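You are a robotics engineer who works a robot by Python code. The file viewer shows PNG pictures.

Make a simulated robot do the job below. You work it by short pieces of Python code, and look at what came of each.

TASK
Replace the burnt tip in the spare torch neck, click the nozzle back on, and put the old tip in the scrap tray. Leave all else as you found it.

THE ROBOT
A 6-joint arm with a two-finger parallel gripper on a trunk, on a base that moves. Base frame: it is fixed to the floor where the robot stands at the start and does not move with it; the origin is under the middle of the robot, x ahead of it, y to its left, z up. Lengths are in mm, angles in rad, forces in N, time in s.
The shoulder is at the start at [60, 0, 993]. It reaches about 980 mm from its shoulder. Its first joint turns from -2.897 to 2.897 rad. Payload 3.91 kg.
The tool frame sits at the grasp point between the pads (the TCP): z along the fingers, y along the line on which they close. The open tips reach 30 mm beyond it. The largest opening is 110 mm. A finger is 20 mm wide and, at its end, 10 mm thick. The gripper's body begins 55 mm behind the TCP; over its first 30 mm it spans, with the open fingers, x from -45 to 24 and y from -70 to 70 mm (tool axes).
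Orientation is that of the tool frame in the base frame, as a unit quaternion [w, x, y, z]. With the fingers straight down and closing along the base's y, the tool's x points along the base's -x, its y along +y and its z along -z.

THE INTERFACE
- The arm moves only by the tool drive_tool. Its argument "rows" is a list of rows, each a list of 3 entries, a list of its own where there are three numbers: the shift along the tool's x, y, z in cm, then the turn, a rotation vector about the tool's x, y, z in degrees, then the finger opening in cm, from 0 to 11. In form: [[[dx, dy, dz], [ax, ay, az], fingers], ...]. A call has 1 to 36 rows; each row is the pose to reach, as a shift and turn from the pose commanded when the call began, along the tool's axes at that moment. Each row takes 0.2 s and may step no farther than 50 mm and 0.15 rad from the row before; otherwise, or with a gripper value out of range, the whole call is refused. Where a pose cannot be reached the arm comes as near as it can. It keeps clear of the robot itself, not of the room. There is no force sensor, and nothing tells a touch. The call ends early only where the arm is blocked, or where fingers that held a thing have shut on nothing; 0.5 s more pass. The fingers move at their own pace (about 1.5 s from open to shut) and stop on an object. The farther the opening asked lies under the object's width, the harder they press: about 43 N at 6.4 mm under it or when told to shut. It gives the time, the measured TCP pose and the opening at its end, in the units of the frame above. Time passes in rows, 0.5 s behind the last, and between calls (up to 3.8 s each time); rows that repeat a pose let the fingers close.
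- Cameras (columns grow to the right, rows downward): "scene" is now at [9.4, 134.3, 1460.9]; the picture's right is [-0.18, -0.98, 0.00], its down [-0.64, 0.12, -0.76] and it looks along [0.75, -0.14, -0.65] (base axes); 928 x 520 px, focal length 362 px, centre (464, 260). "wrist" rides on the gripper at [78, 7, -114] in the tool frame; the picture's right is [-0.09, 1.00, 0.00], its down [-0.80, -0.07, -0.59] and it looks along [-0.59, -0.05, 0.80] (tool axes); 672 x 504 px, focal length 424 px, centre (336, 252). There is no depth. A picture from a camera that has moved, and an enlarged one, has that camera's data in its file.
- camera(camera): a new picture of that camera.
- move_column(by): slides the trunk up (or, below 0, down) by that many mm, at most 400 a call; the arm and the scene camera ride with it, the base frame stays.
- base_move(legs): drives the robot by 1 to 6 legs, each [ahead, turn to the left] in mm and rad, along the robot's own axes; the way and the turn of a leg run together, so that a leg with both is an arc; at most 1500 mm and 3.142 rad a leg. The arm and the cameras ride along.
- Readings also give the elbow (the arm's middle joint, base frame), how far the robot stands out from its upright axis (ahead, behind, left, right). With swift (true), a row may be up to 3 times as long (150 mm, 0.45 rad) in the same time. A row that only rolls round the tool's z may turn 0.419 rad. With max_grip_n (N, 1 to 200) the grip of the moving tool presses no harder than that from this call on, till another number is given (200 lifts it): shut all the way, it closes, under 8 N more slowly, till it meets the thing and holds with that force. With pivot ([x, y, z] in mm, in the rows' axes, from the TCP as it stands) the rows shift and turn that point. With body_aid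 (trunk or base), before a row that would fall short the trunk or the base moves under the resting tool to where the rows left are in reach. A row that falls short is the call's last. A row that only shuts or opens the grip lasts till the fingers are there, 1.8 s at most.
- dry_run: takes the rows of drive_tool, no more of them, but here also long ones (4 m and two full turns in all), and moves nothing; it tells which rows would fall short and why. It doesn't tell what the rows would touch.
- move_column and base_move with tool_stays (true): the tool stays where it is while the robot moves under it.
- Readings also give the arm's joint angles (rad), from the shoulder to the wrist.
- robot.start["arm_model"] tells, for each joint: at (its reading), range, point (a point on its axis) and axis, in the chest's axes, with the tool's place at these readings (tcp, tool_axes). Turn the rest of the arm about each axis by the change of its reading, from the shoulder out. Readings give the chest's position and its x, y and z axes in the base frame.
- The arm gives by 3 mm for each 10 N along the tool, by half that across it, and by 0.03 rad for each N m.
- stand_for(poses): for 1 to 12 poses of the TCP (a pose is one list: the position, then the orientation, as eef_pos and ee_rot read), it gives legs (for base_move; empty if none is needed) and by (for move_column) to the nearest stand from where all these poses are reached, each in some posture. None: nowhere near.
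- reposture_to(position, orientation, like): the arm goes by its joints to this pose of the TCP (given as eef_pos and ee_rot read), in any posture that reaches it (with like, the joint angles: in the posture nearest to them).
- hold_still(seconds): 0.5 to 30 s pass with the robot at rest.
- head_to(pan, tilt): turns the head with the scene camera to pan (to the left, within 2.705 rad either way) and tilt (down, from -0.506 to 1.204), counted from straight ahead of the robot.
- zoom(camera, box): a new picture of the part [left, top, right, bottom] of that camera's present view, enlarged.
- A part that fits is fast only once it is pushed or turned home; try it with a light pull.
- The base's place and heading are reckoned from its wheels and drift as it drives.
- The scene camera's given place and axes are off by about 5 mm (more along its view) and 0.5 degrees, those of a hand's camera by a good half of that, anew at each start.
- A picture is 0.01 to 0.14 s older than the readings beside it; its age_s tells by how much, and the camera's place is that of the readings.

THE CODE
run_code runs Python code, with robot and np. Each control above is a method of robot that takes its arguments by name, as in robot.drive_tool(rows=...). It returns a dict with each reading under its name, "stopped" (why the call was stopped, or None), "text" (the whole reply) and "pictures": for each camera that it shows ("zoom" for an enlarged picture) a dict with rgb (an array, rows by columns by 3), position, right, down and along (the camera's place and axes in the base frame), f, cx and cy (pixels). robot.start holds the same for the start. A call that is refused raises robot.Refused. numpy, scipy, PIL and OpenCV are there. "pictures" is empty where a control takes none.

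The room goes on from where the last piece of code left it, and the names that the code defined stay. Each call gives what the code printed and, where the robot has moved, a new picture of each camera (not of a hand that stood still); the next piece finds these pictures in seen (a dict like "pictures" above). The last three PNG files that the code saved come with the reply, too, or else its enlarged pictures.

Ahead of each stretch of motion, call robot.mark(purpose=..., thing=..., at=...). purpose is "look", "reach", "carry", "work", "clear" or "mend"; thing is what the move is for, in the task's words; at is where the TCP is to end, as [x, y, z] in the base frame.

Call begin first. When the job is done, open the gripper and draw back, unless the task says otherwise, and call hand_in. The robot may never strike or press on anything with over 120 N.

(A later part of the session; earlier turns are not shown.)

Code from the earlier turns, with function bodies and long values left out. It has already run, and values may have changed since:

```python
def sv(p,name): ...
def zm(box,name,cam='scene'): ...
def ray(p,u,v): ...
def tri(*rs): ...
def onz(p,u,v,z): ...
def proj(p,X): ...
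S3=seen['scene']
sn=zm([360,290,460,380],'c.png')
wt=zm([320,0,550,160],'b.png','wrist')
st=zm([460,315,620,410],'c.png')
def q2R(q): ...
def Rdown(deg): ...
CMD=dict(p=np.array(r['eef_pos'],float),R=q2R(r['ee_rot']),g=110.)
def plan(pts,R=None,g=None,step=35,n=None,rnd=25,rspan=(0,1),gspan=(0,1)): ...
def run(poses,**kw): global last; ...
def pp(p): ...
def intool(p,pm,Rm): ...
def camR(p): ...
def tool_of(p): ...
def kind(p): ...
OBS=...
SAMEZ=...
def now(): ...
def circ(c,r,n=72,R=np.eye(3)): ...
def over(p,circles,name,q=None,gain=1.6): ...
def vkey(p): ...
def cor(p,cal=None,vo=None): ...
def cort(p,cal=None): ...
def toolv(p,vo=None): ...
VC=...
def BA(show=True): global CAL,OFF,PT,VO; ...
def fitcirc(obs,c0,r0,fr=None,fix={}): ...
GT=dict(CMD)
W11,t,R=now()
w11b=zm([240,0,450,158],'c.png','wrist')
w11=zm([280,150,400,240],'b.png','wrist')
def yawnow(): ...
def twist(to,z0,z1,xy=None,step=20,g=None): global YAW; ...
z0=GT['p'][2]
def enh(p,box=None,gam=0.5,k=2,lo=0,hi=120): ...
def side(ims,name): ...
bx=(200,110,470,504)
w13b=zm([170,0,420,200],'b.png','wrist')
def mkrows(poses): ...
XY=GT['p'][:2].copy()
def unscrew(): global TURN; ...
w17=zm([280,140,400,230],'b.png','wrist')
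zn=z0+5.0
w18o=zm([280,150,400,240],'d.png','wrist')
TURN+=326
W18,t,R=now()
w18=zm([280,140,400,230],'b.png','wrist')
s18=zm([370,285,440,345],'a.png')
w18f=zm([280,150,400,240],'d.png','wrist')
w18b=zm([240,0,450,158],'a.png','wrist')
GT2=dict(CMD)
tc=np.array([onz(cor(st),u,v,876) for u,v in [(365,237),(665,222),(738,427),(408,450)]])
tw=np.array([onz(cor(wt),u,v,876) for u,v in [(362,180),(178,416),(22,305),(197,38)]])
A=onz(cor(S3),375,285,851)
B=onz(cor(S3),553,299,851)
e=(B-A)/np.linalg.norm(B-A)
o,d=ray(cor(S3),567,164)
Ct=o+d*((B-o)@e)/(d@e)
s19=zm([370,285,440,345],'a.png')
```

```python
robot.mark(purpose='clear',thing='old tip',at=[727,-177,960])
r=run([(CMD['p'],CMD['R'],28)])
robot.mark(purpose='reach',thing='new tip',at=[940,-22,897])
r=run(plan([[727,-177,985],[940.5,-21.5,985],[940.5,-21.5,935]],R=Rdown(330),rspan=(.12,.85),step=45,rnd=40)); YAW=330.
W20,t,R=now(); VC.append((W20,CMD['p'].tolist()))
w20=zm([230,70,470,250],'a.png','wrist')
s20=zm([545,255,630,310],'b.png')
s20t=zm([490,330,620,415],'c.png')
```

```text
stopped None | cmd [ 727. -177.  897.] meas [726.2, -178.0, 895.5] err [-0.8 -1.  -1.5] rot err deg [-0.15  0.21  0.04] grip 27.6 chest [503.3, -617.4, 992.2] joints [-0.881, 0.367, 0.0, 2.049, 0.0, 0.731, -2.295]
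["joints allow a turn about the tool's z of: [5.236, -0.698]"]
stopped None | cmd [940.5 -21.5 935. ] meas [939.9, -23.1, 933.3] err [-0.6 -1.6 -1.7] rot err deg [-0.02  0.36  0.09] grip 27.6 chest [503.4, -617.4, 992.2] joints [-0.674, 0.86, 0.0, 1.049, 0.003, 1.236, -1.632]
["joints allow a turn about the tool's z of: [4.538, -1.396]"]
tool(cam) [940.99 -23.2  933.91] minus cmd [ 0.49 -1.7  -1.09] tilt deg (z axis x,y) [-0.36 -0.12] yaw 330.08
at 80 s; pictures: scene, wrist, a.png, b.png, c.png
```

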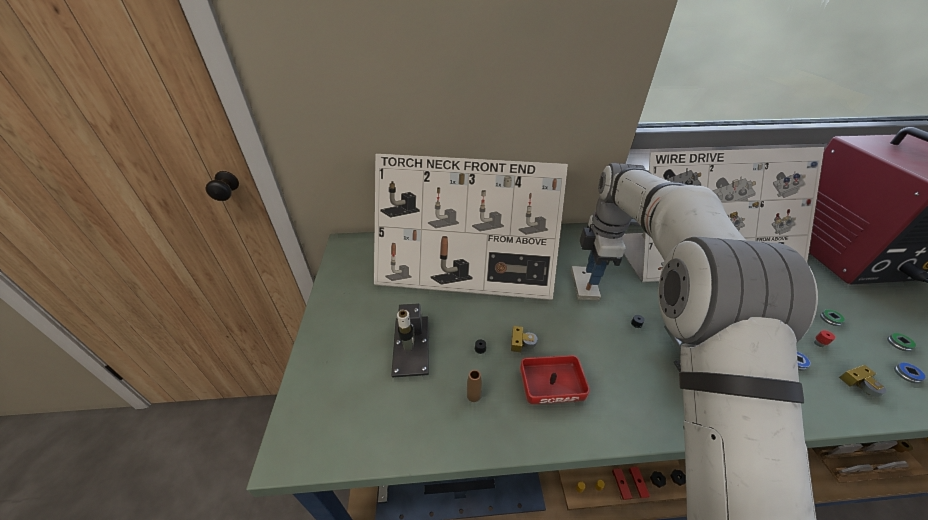

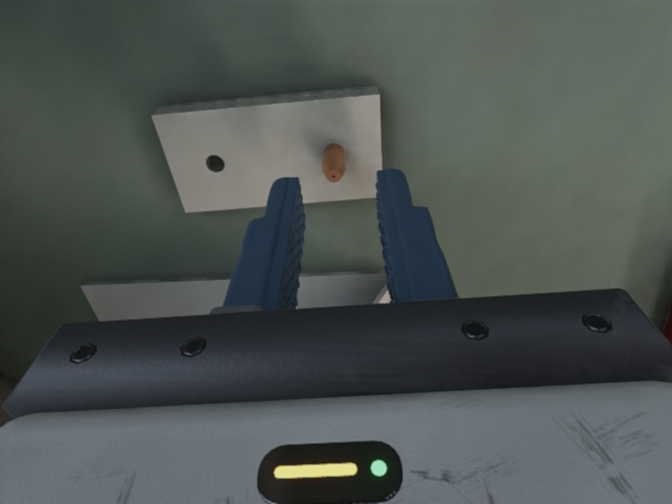

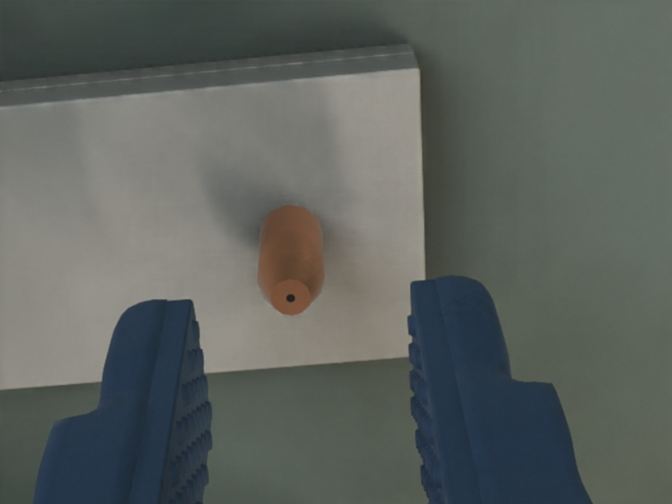

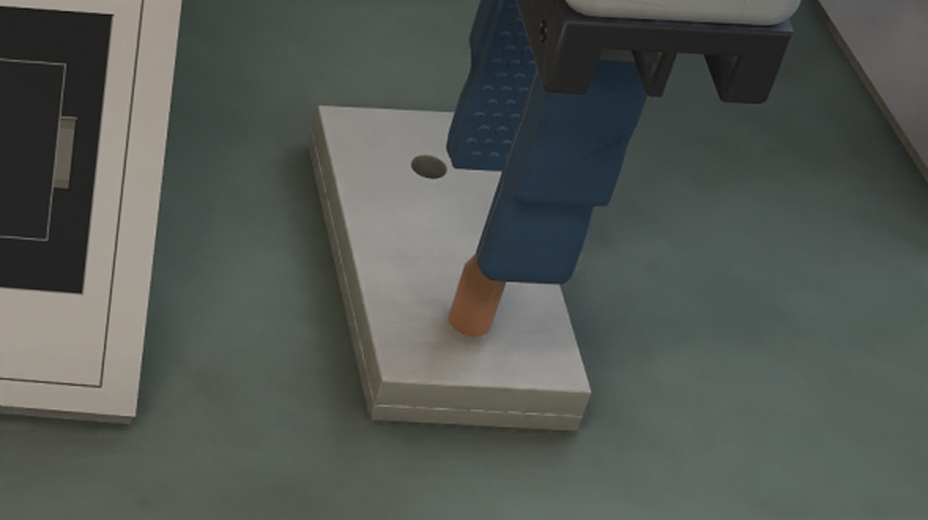

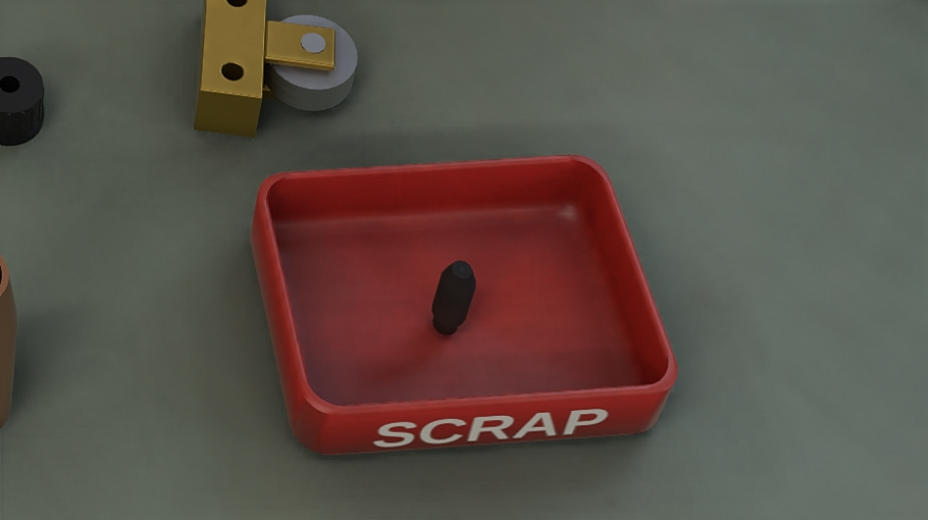

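```python
w20l=zm([135,90,305,218],'a.png','wrist'); w20c=zm([280,120,400,210],'b.png','wrist')
OBS['tiptop'].append((w20,291,298)); OBS['c_nr'].append((w20,419.5,67.5))
OBS['s2'].append((w13b,486,95));OBS['s1'].append((w13b,544.5,294.5));OBS['s3'].append((w13b,323,370));OBS['s5'].append((w13b,92,354));OBS['s6'].append((w13b,151,459))
OBS['s4']=[(sn,543,290),(w13b,243.5,187.5),(w18b,464,57.5)]
OBS['s3'].append((w18b,196.5,34.5));OBS['s1'].append((w18b,189,369));OBS['s2'].append((w18b,422.5,386))
SAMEZ.append(('s1','s4'))
OBS['oldtip'].append((w11,335,400.5))
for n,(u,v) in zip(('s1','s2','s3'),[(366.5,122),(153,278.5),(528.5,396.5)]): OBS[n].append((w11b,u,v))
VC+= [(W11,GT['p'].tolist()),(W18,GT2['p'].tolist())]
BA()
t,R=toolv(W20); print('new tip in tool',R.T@(PT['tiptop']-t),t)
t,R=toolv(W11); print('old tip in tool at first grip',R.T@(PT['oldtip']-t),t)
```

```text
cal [-1.29 -0.81 -1.7   0.09 -0.06  0.    0.72  0.18 -6.19  0.28  0.01 -0.51
 -0.36  0.56  0.02 -0.57 -0.73  0.56] 
sd [0.28 0.39 0.83 0.1  0.08 0.07 1.54 1.65 1.59 0.14 0.11 0.1  0.11 0.18
 0.49 0.33 0.33 0.33] rms 0.4624725983783724 max 1.8573664033684745
view [697.4, -233.0, 1226.3] [-0.53 -0.5   0.93]
view [508, -8, 1072] [-0.6  -1.77  1.14]
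view [506.5, -20.5, 1018] [ 0.18 -0.41  0.35]
view [506.8, -20.6, 997] [-0.51 -0.88  0.33]
view [506.8, -20.6, 1015] [-0.61 -0.68  0.59]
view [506.8, -20.6, 1050] [-1.17 -0.78 -0.01]
view [940.5, -21.5, 935.0] [-0.37 -1.18 -0.23]
view [507.0, -20.85, 1030.5] [-0.66 -0.7   0.92]
view [507.0, -20.85, 1040.5] [-0.87  0.32  1.05]
knob [643.26 -51.19 867.62] [0.52 0.41 0.99]
h1 [708.92 -80.84 872.17] [0.59 0.44 1.01]
h2 [726.12 -56.21 872.09] [0.61 0.46 1.02]
pin [738.66 -83.05 873.1 ] [0.64 0.46 1.05]
s1 [474.69 -31.13 860.27] [0.33 0.33 0.97]
s2 [522.97 -49.76 860.27] [0.33 0.32 0.96]
s3 [497.91  29.13 860.34] [0.33 0.38 0.98]
s5 [547.6   47.29 914.29] [0.37 0.44 0.91]
noz [ 505.67  -22.06 1023.7 ] [0.44 0.39 0.94]
tiptop [940.98 -20.71 887.21] [0.55 0.58 1.1 ]
hole [969.07  27.78 863.65] [0.76 0.75 1.23]
c_nl [908.81 -27.35 863.66] [0.7  0.7  1.28]
c_nr [951.72 -52.21 863.64] [0.55 0.55 1.16]
c_fl [958.32  58.92 863.67] [0.81 0.83 1.29]
c_fr [1001.46   34.41  863.64] [0.89 0.82 1.29]
b_nl [908.91 -27.46 850.54] [1.05 0.71 1.09]
brass_b [696.43 -82.36 850.55] [0.59 0.44 1.03]
oldtip [ 505.95  -21.9  1020.63] [0.42 0.38 0.9 ]
dif [505.72 -22.58 994.87] [0.44 0.41 1.08]
s6 [521.57  57.41 914.17] [0.35 0.47 0.9 ]
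s4 [546.14  10.52 860.54] [0.36 0.36 0.99]
new tip in tool [-0.02 -2.36 47.55] [940.13 -22.68 934.77]
old tip in tool at first grip [ 0.54 -0.05 10.8 ] [ 506.34  -21.55 1031.42]
at 80 s; pictures: a.png, b.png
```

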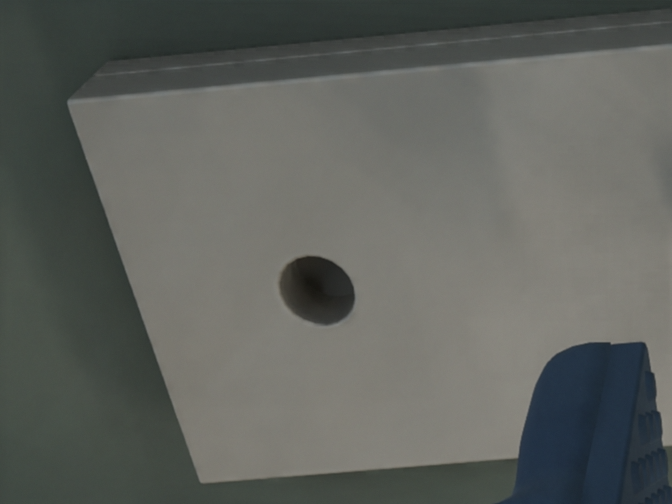

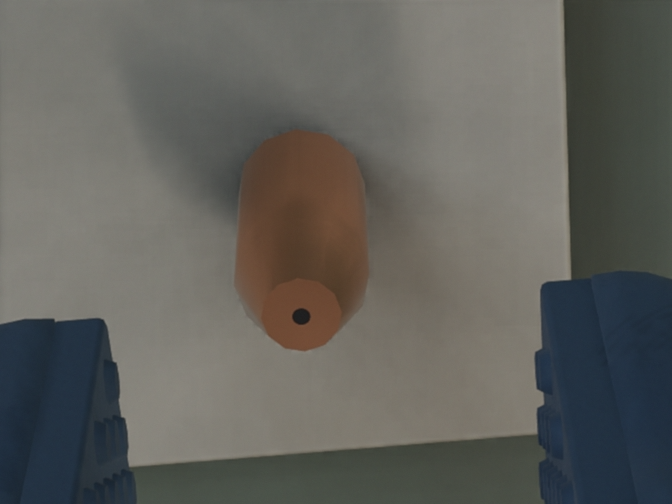

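```python
OBS['hole'].append((w20l,317,290));OBS['c_fr'].append((w20l,67.5,100));OBS['c_fl'].append((w20l,200,484));OBS['tiptop'][-1]=(w20c,301.5,316.5)
BA(False); t,R=toolv(W20); print(PT['tiptop'],PT['hole'],'new tip in tool',R.T@(PT['tiptop']-t))
tgt=CMD['p']+(PT['tiptop']-(t+R@[0,0,10.8]))
r=run(plan([np.r_[tgt[:2],920],tgt],g=20,step=18,rnd=8))
W21,t,R=now(); VC.append((W21,CMD['p'].tolist()))
w21=zm([280,150,400,240],'a.png','wrist'); w21l=zm([90,90,410,260],'c.png','wrist')
s21=zm([545,255,630,310],'b.png')
```

```text
cal [-1.37 -0.87 -1.67  0.07 -0.04 -0.    0.89  0.64 -6.61  0.33  0.   -0.51
 -0.36  0.55  0.01 -0.57 -0.74  0.56] 
sd [0.27 0.38 0.82 0.09 0.08 0.07 1.53 1.57 1.52 0.13 0.11 0.09 0.11 0.18
 0.49 0.33 0.33 0.33] rms 0.469456344973287 max 1.9039929288254152
view [697.4, -233.0, 1226.3] [-0.51 -0.59  1.  ]
view [508, -8, 1072] [-0.62 -1.8   1.19]
view [506.5, -20.5, 1018] [ 0.2  -0.41  0.36]
view [506.8, -20.6, 997] [-0.5  -0.87  0.35]
view [506.8, -20.6, 1015] [-0.59 -0.68  0.6 ]
view [506.8, -20.6, 1050] [-1.16 -0.79 -0.01]
view [940.5, -21.5, 935.0] [-0.49 -1.18 -0.42]
view [507.0, -20.85, 1030.5] [-0.65 -0.7   0.93]
view [507.0, -20.85, 1040.5] [-0.85  0.41  1.04]
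[941.05 -20.8  887.54] [969.01  27.68 864.19] new tip in tool [ 0.19 -2.38 47.03]
stopped None | cmd [941.61 -19.6  898.76] meas [939.8, -20.6, 897.7] err [-1.81 -1.   -1.06] rot err deg [-0.02  0.36  0.09] grip 20.5 chest [503.3, -617.4, 992.2] joints [-0.675, 0.901, 0.0, 1.068, 0.003, 1.176, -1.63]
["joints allow a turn about the tool's z of: [4.538, -1.396]"]
tool(cam) [941.53 -18.86 899.2 ] minus cmd [-0.08  0.74  0.44] tilt deg (z axis x,y) [-0.38 -0.03] yaw 330.11
at 81 s; pictures: scene, wrist, a.png, c.png, b.png
```

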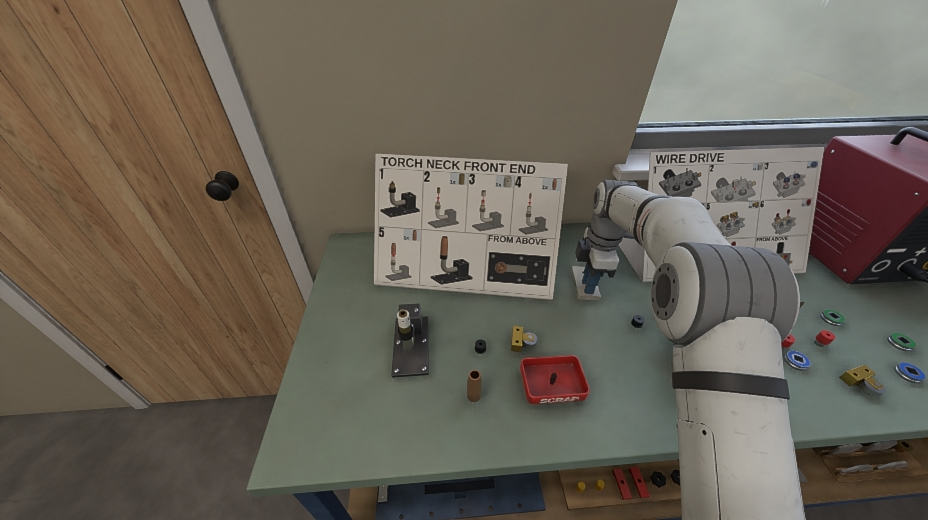

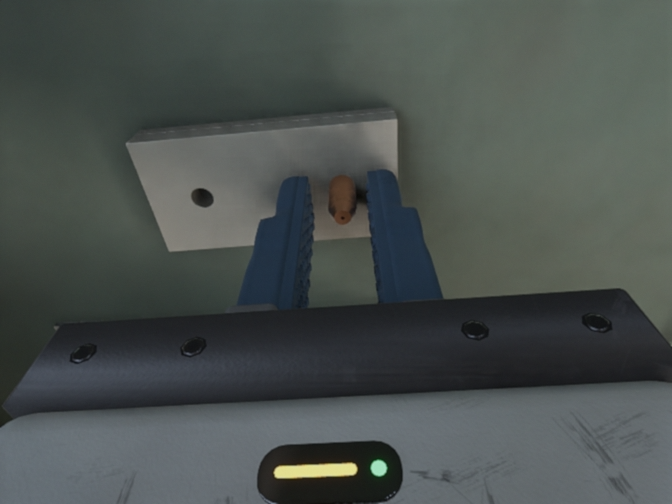

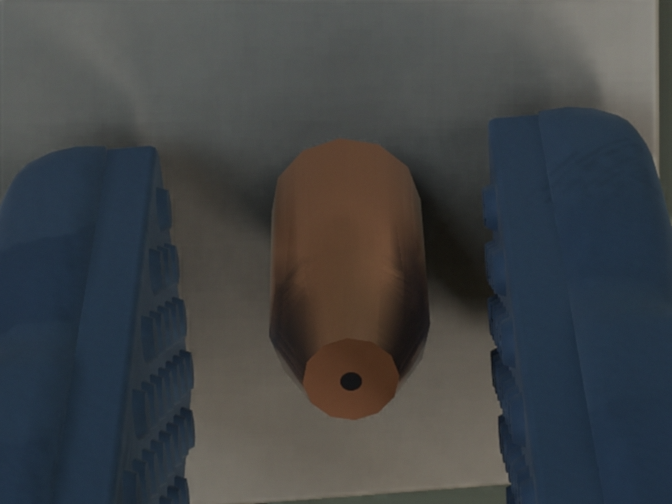

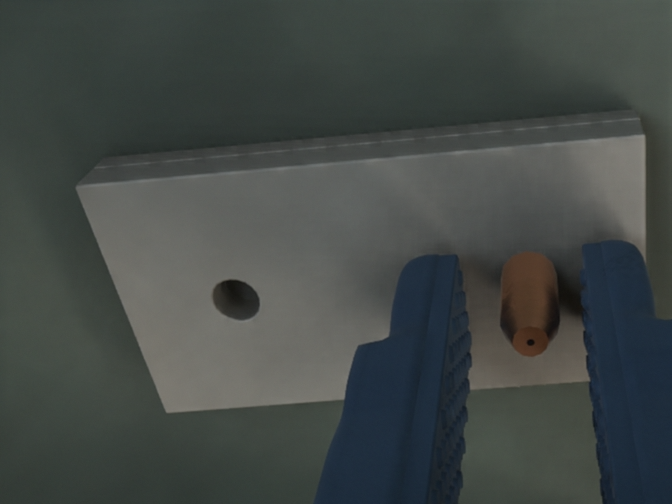

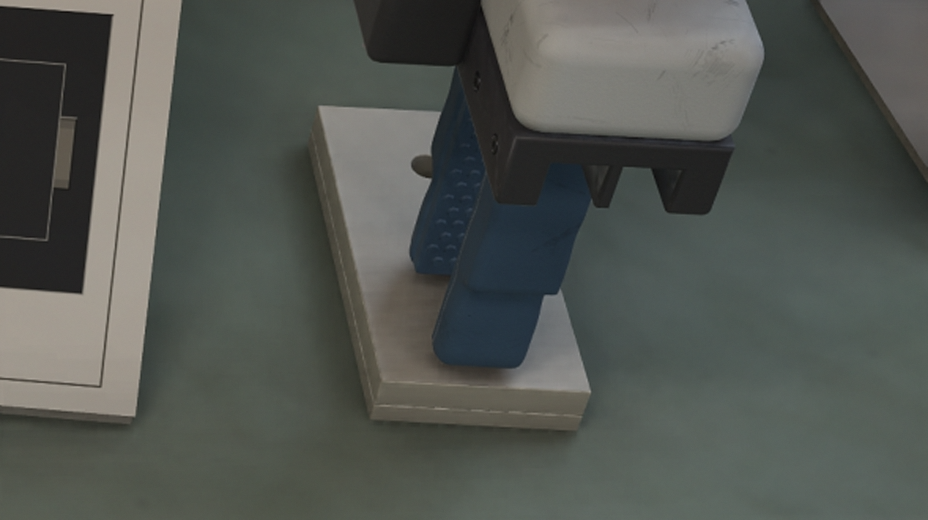

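```python
OBS['hole'].append((w21l,236,299.5));OBS['c_fr'].append((w21l,76,186));OBS['c_fl'].append((w21l,166,413));OBS['c_nr'].append((w21l,645,133.5));OBS['tiptop'].append((w21,351,381))
BA(False); t,R=toolv(W21); print(PT['tiptop'],PT['hole'],'new tip in tool',R.T@(PT['tiptop']-t))
t1,R1=toolv(W11); print('old',R1.T@(PT['oldtip']-t1))
print('axis px',proj(cort(w21),[0,0,10.8]),proj(cort(w21),[0,0,12]))
```

```text
cal [-1.34 -0.83 -1.57  0.08 -0.05  0.01  0.94  0.61 -6.82  0.33  0.01 -0.49
 -0.37  0.54  0.02 -0.53 -0.6   0.55] 
sd [0.27 0.37 0.81 0.08 0.07 0.07 1.53 1.56 1.5  0.13 0.11 0.09 0.11 0.18
 0.49 0.31 0.31 0.31] rms 0.47856293624264096 max 1.8843893419195228
view [697.4, -233.0, 1226.3] [-0.47 -0.6   1.05]
view [508, -8, 1072] [-0.58 -1.71  1.19]
view [506.5, -20.5, 1018] [ 0.22 -0.33  0.36]
view [506.8, -20.6, 997] [-0.48 -0.79  0.34]
view [506.8, -20.6, 1015] [-0.56 -0.6   0.6 ]
view [506.8, -20.6, 1050] [-1.12 -0.7  -0.01]
view [940.5, -21.5, 935.0] [-0.15 -1.33 -0.5 ]
view [507.0, -20.85, 1030.5] [-0.62 -0.61  0.93]
view [507.0, -20.85, 1040.5] [-0.78  0.53  1.03]
view [941.6079048042641, -19.600661947117228, 898.7607776662878] [-0.78  0.16  0.5 ]
[941.33 -20.9  887.36] [969.32  27.62 863.97] new tip in tool [ 1.22  0.96 11.89]
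old [ 0.47 -0.08 10.91]
axis px [337.2  407.78] [337.07 397.54]
at 81 s; pictures: none, as the robot has not moved
```

```python
tgt=CMD['p']+CMD['R']@[1.15,0.95,0.9]
r=run([(tgt,CMD['R'],15),(tgt,CMD['R'],0)])
W22,t,R=now(); VC.append((W22,CMD['p'].tolist()))
w22=zm([280,150,400,240],'a.png','wrist'); w22l=zm([90,90,410,260],'c.png','wrist')
```

```text
stopped None | cmd [942.13 -21.   897.86] meas [940.8, -20.3, 895.3] err [-1.33  0.7  -2.56] rot err deg [-0.02  0.36  0.09] grip 8.7 chest [503.4, -617.3, 992.2] joints [-0.674, 0.904, 0.0, 1.068, 0.003, 1.175, -1.632]
["joints allow a turn about the tool's z of: [4.538, -1.396]"]
tool(cam) [940.71 -21.15 896.97] minus cmd [-1.42 -0.15 -0.89] tilt deg (z axis x,y) [-0.32 -0.11] yaw 330.13
at 82 s; pictures: scene, wrist, a.png, c.png
```

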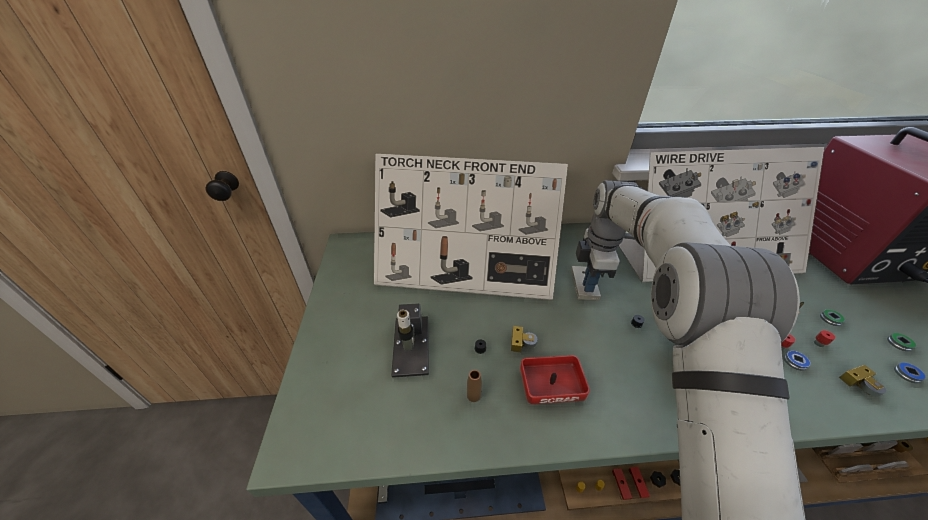

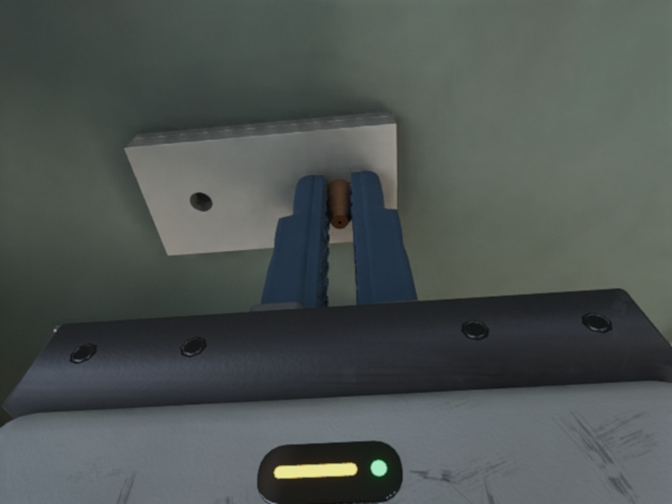

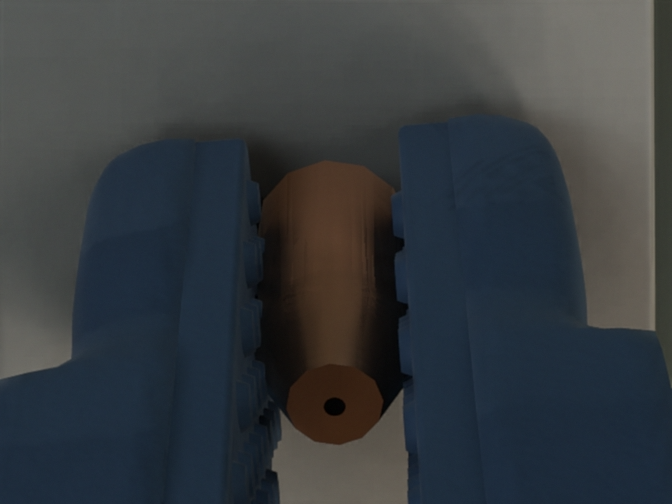

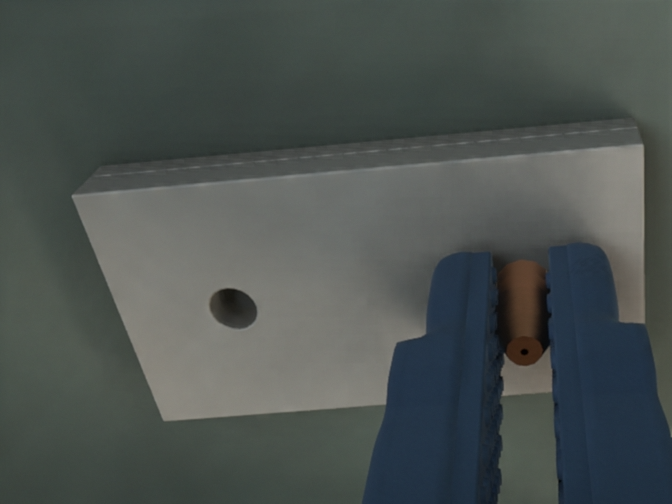

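```python
robot.mark(purpose='carry',thing='new tip (to the torch neck)',at=[507,-21.3,1038])
GP=CMD['p'].copy()
r=run(plan([GP+[0,0,22]],n=4))
w23=zm([280,150,400,240],'a.png','wrist')
s23=zm([545,255,630,310],'b.png')
```

```text
stopped None | cmd [942.13 -21.   919.86] meas [940.7, -22.1, 918.7] err [-1.43 -1.1  -1.16] rot err deg [-0.02  0.36  0.09] grip 8.7 chest [503.3, -617.4, 992.2] joints [-0.672, 0.878, 0.0, 1.054, 0.003, 1.215, -1.634]
["joints allow a turn about the tool's z of: [4.538, -1.222]"]
at 83 s; pictures: scene, wrist, a.png, b.png
```

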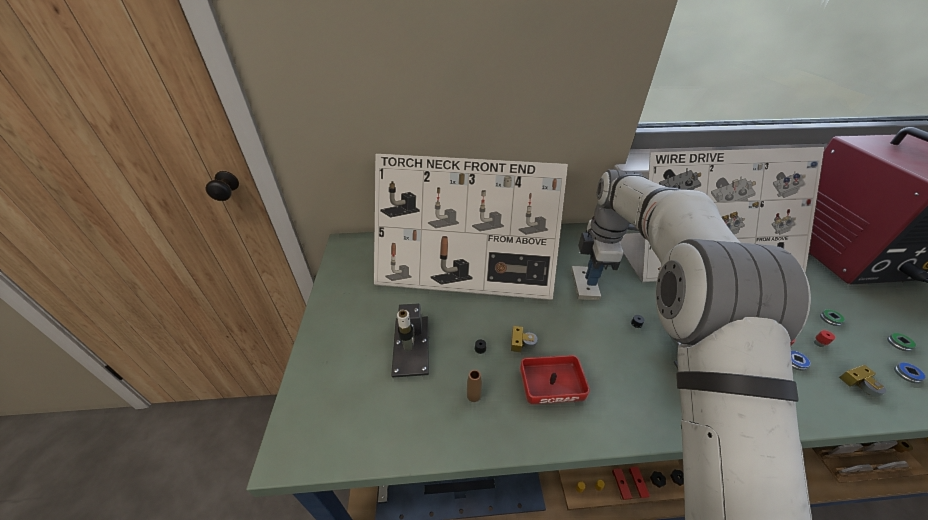

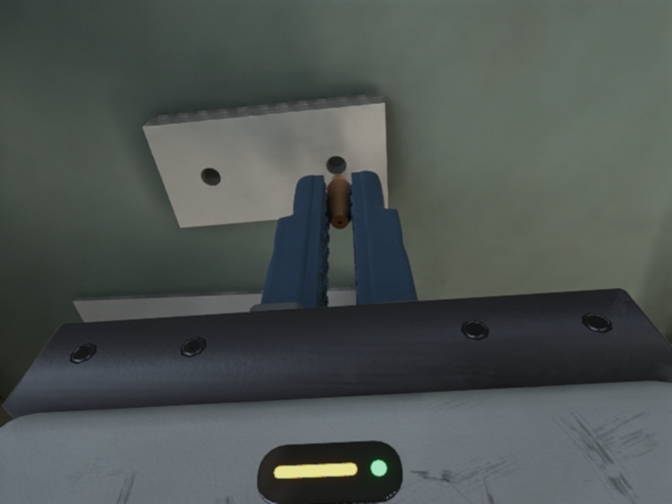

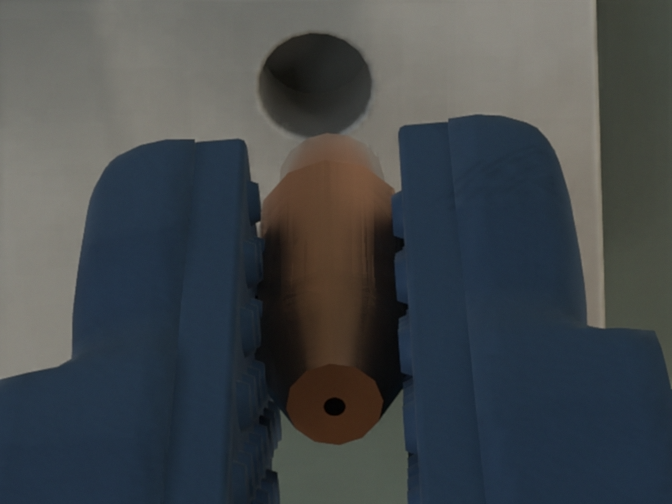

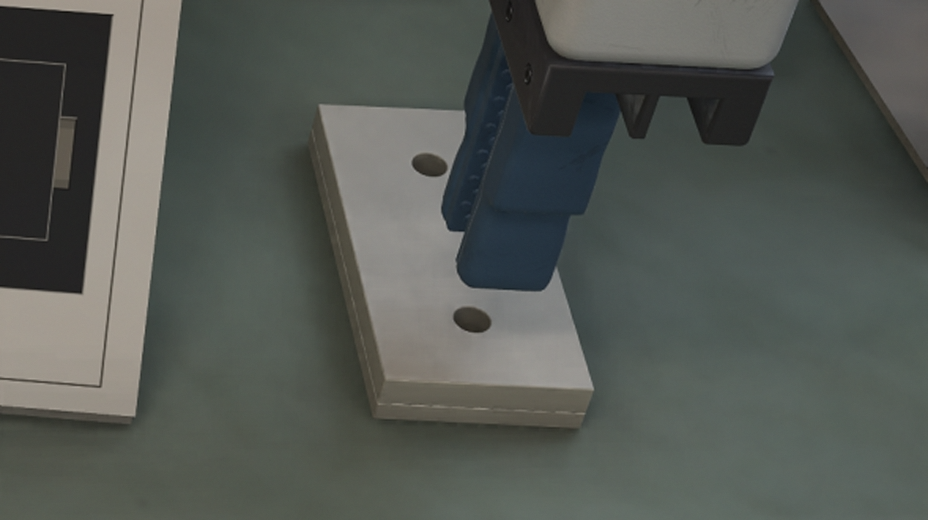

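```python
ps=plan([[935,-35,965],[810,-110,1075],[506.7,-22.0,1085],[506.7,-22.0,1046]],R=Rdown(438),rspan=(.15,.9),step=45,rnd=45)
ps+=[(np.array([506.7,-22.0,1042.5]),Rdown(438),0),(np.array([506.7,-22.0,1041.]),Rdown(438),0)]
print(len(ps),robot.dry_run(rows=mkrows(ps))['text'])
r=run(ps); YAW=438.
W24,t,R=now(); VC.append((W24,CMD['p'].tolist()))
w24=zm([280,150,400,240],'a.png','wrist'); w24b=zm([240,0,450,158],'c.png','wrist')
s24=zm([370,285,440,345],'d.png')
b2=(380,170,520,300)
side([enh(s18,b2,k=4,hi=200),enh(s19,b2,k=4,hi=200),enh(s24,b2,k=4,hi=200)],'b.png')
```

```text
31 every row is in reach
stopped None | cmd [ 506.7  -22.  1041. ] meas [506.1, -22.5, 1041.0] err [-0.6 -0.5  0. ] rot err deg [-0.07  0.09 -0.18] grip 8.7 chest [503.2, -617.4, 992.2] joints [-1.349, 0.475, 0.0, 1.429, 0.002, 1.237, -2.838]
["joints allow a turn about the tool's z of: [5.76, -0.175]"]
tool(cam) [ 506.91  -23.47 1041.42] minus cmd [ 0.21 -1.47  0.42] tilt deg (z axis x,y) [-0.02 -0.09] yaw 77.82
at 90 s; pictures: scene, wrist, c.png, d.png, b.png
```

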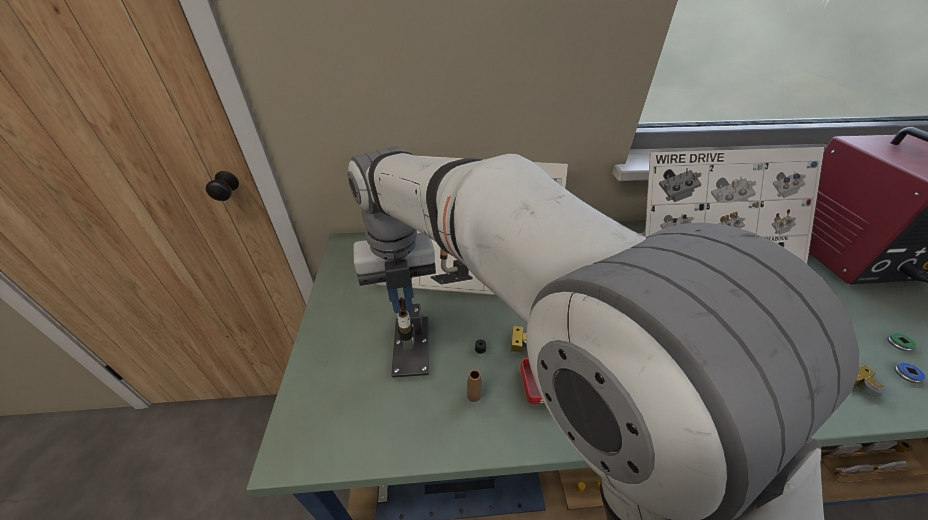

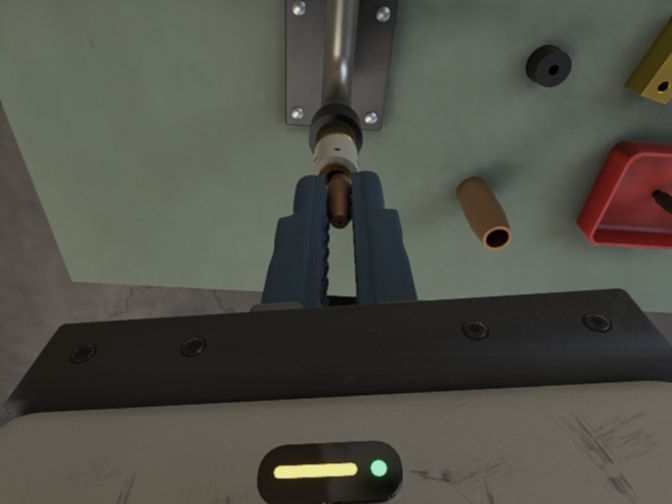

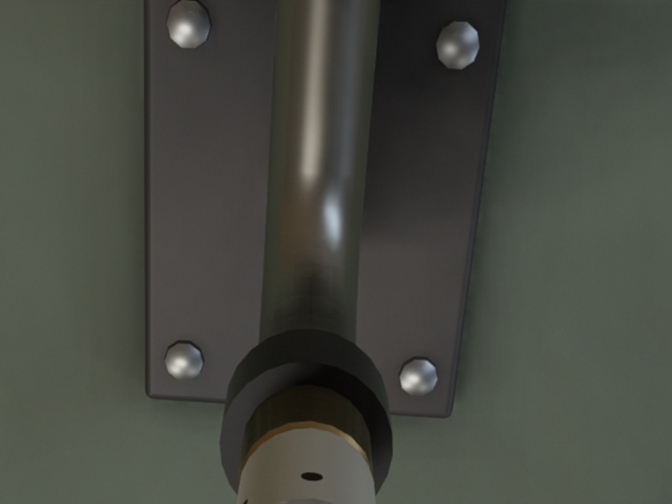

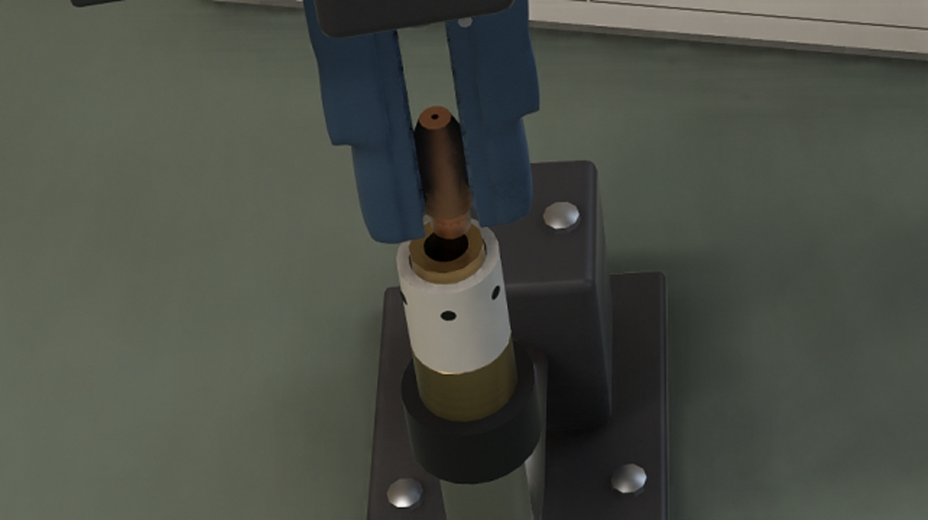

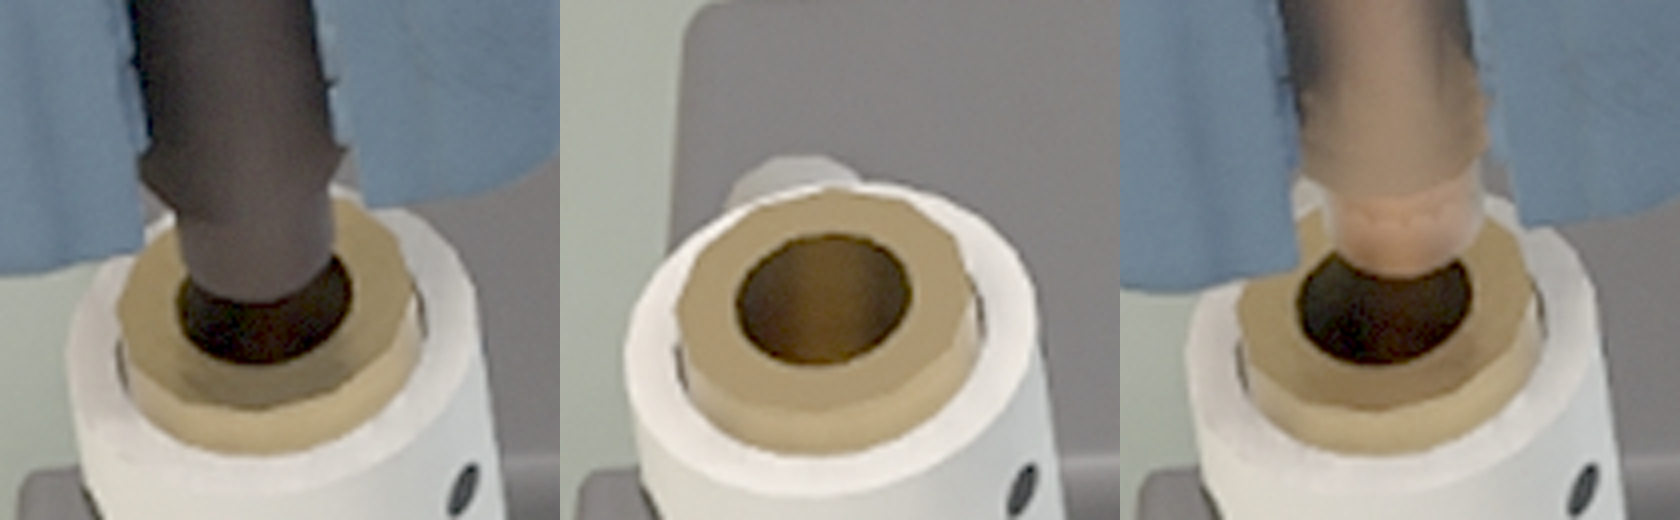

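```python
b3=(230,50,430,220)
side([enh(w18f,b3,k=4,hi=150),enh(w24,b3,k=4,hi=150)],'a.png')
print(s24['f'],w24['f'])
```

```text
3138.8 2374.1
at 90 s; pictures: a.png
```

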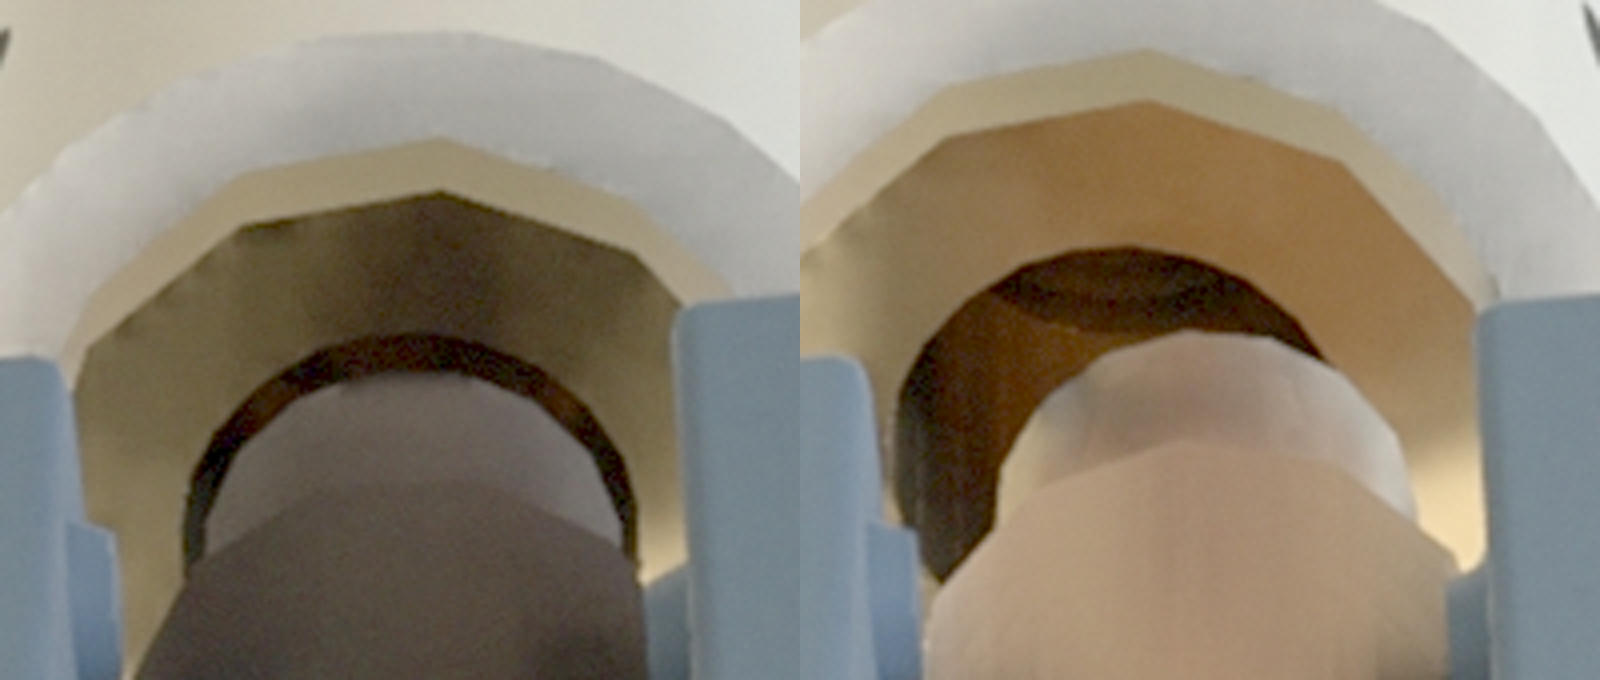

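```python
f1=lambda pts,x0:[((u-x0+.5)/4-.5+230,(v+.5)/4-.5+50) for u,v in pts]
f2=lambda pts,x0:[((u-x0+.5)/4-.5+380,(v+.5)/4-.5+170) for u,v in pts]
hw=f1([(1130,246),(1030,264),(950,325),(903,395),(895,460),(912,535),(1220,262),(1290,312),(1325,355)],800)
sw=f1([(1190,331),(1275,337),(1110,355),(1042,405),(1000,475),(1345,378),(1398,436)],800)
hs=f2([(737,305),(912,292),(832,232),(818,366),(765,255),(885,245),(765,352),(885,340)],560)
ss=f2([(1398,279),(1360,272),(1335,250),(1440,270),(1468,245),(1482,215)],1120)
H,e1=fitcirc([(w24,hw),(s24,hs)],[506,-22,998],4.2); K,e2=fitcirc([(w24,sw),(s24,ss)],[506,-22,1002],3.7)
print(H,e1,K,e2,'shank-hole',K-H)
hw0=f1([(410,333),(310,355),(230,420),(188,500),(184,560),(520,362),(595,430),(635,520)],0)
sw0=f1([(420,372),(340,388),(265,435),(215,505),(530,405),(590,470),(620,540)],0)
ss0=f2([(250,303),(212,295),(187,272),(290,292),(320,268),(333,240)],0)
H0,e1=fitcirc([(w18f,hw0),(s18,hs)],[506,-22,998],4.2); K0,e2=fitcirc([(w18f,sw0),(s18,ss0)],[506,-22,1002],3.7)
print(H0,e1,K0,e2,'old',K0-H0)
print('top',tri(ray(cor(w24),334.5,406.5),ray(cor(s24),434.5,117)))
```

```text
[505.61 -22.55 998.31   4.25] 0.28503183794268505 [ 507.31  -22.04 1002.75    3.78] 0.2825898787215433 shank-hole [ 1.7   0.51  4.44 -0.46]
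[505.83 -21.85 997.44   4.2 ] 0.12668524495397548 [ 506.14  -20.79 1000.23    3.7 ] 0.08880767219745689 old [ 0.32  1.06  2.79 -0.5 ]
top (array([ 507.37,  -22.04, 1032.84]), [0.20252907872214268, 0.20252907872206632])
at 90 s; pictures: none, as the robot has not moved
```

```python
r=run(plan([CMD['p']+[-1.7,-0.5,-3.0]],n=2))
W25,t,R=now()
w25=zm([280,150,400,240],'c.png','wrist')
s25=zm([370,285,440,345],'c.png')
side([enh(s24,b2,k=4,hi=200),enh(s25,b2,k=4,hi=200)],'b.png')
side([enh(w24,b3,k=4,hi=150),enh(w25,b3,k=4,hi=150)],'a.png')
```

```text
stopped None | cmd [ 505.   -22.5 1038. ] meas [504.1, -24.6, 1039.8] err [-0.9 -2.1  1.8] rot err deg [ 0.02  0.16 -0.18] grip 8.7 chest [503.2, -617.3, 992.2] joints [-1.353, 0.475, 0.0, 1.433, 0.002, 1.234, -2.834]
["joints allow a turn about the tool's z of: [5.76, -0.175]"]
tool(cam) [ 505.45  -23.15 1040.26] minus cmd [ 0.45 -0.65  2.26] tilt deg (z axis x,y) [-0.09 -0.02] yaw 77.86
at 90 s; pictures: scene, wrist, c.png, b.png, a.png
```

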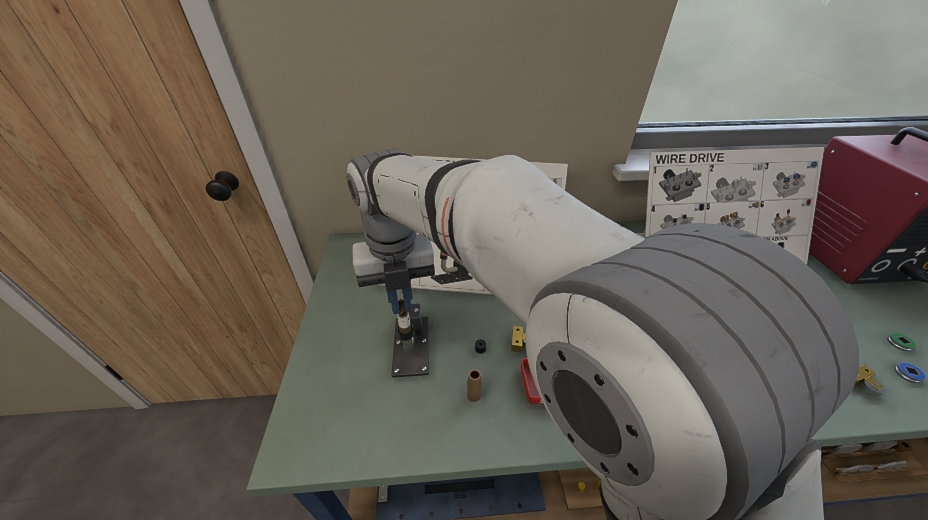

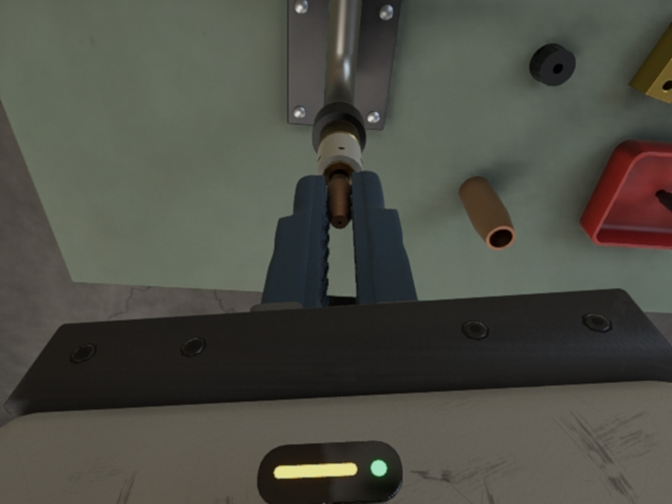

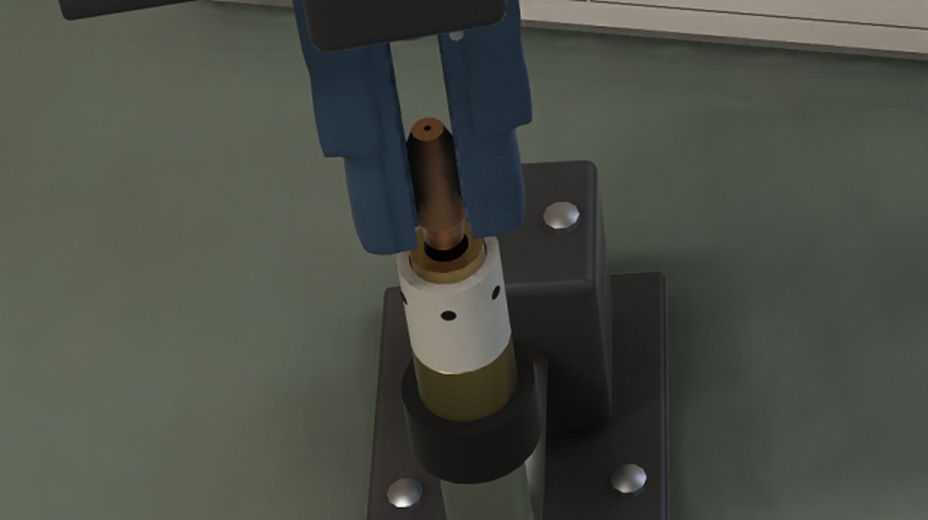

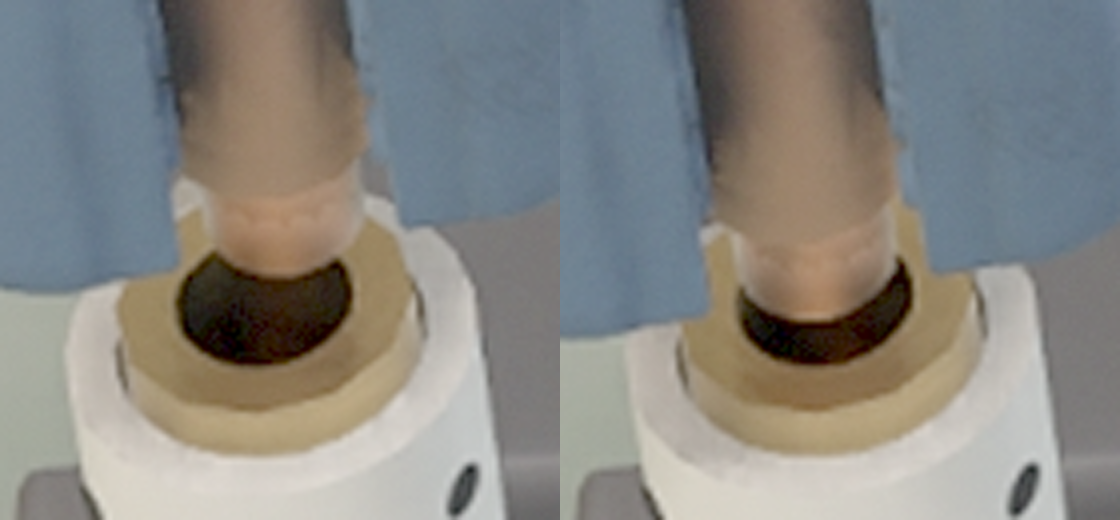

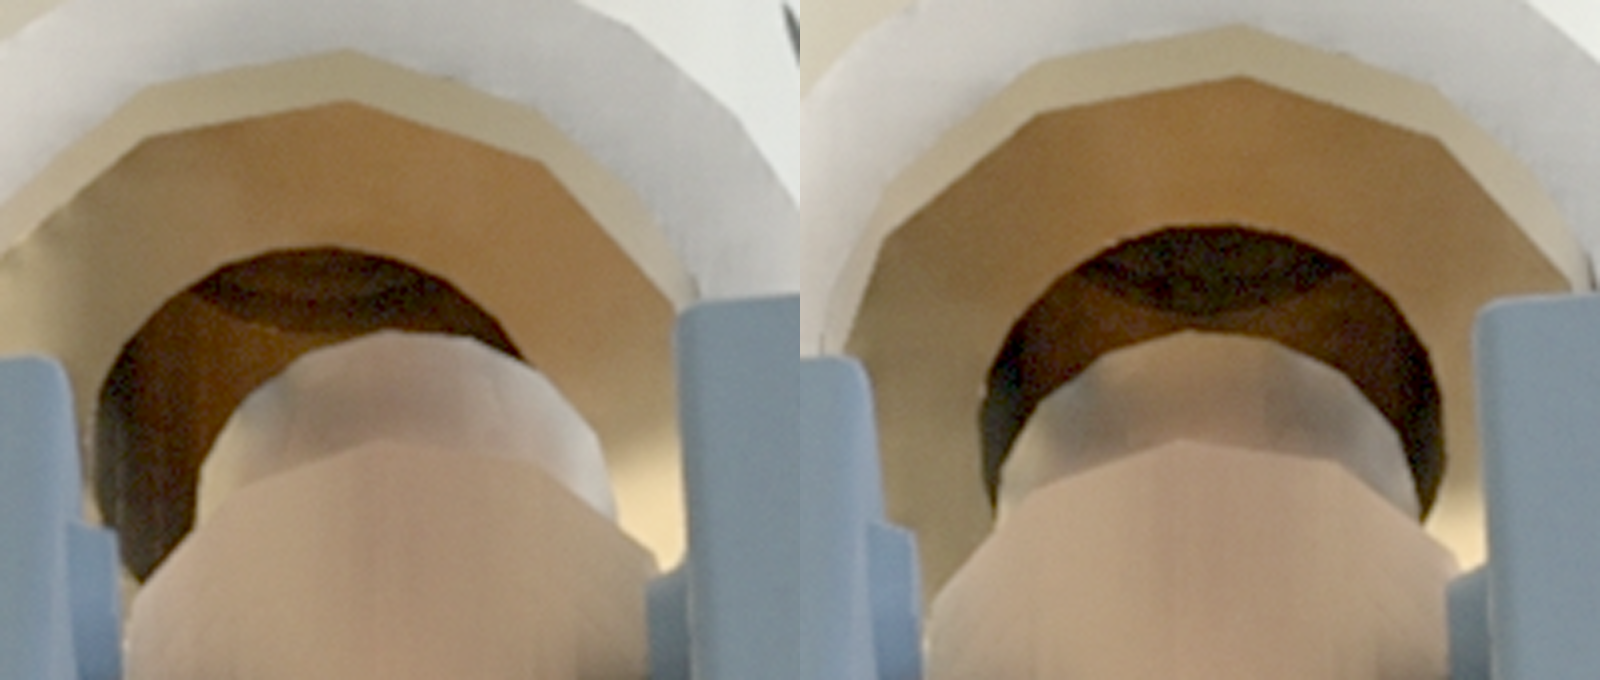

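```python
hw2=f1([(1215,223),(1115,244),(1035,303),(990,375),(980,440),(995,510),(1310,240),(1385,295),(1430,365),(1445,450)],800)
ss2=[(u-7.1,v+11) for u,v in ss]
H,e1=fitcirc([(w25,hw2),(s25,hs)],[506,-22,998],4.2); K,e2=fitcirc([(w25,sw),(s25,ss2)],[506,-22,1002],3.7)
print(H,e1,K,e2,'shank-hole',K-H)
```

```text
[505.77 -21.97 997.62   4.23] 0.22587442143207603 [ 505.62  -22.17 1000.52    3.78] 0.25189211797720246 shank-hole [-0.14 -0.2   2.9  -0.45]
at 90 s; pictures: none, as the robot has not moved
```

```python
robot.mark(purpose='work',thing='new tip (screw it into the neck)',at=[505.1,-22.3,1029])
r=run(plan([np.array([505.1,-22.3,1031.5])],n=4))
W26,t,R=now()
w26=zm([280,150,400,240],'c.png','wrist')
s26=zm([370,285,440,345],'c.png')
side([enh(s25,b2,k=4,hi=200),enh(s26,b2,k=4,hi=200)],'b.png')
side([enh(w25,b3,k=4,hi=150),enh(w26,b3,k=4,hi=150)],'a.png')
```

```text
stopped None | cmd [ 505.1  -22.3 1031.5] meas [505.8, -24.2, 1034.4] err [ 0.7 -1.9  2.9] rot err deg [ 0.    0.   -0.18] grip 8.7 chest [504.5, -617.8, 993.2] joints [-1.353, 0.48, 0.0, 1.44, 0.0, 1.223, -2.833]
["joints allow a turn about the tool's z of: [5.76, -0.175]"]
tool(cam) [ 505.54  -22.32 1036.89] minus cmd [ 0.44 -0.02  5.39] tilt deg (z axis x,y) [-0.1  -0.12] yaw 77.8
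at 91 s; pictures: scene, wrist, c.png, b.png, a.png
```

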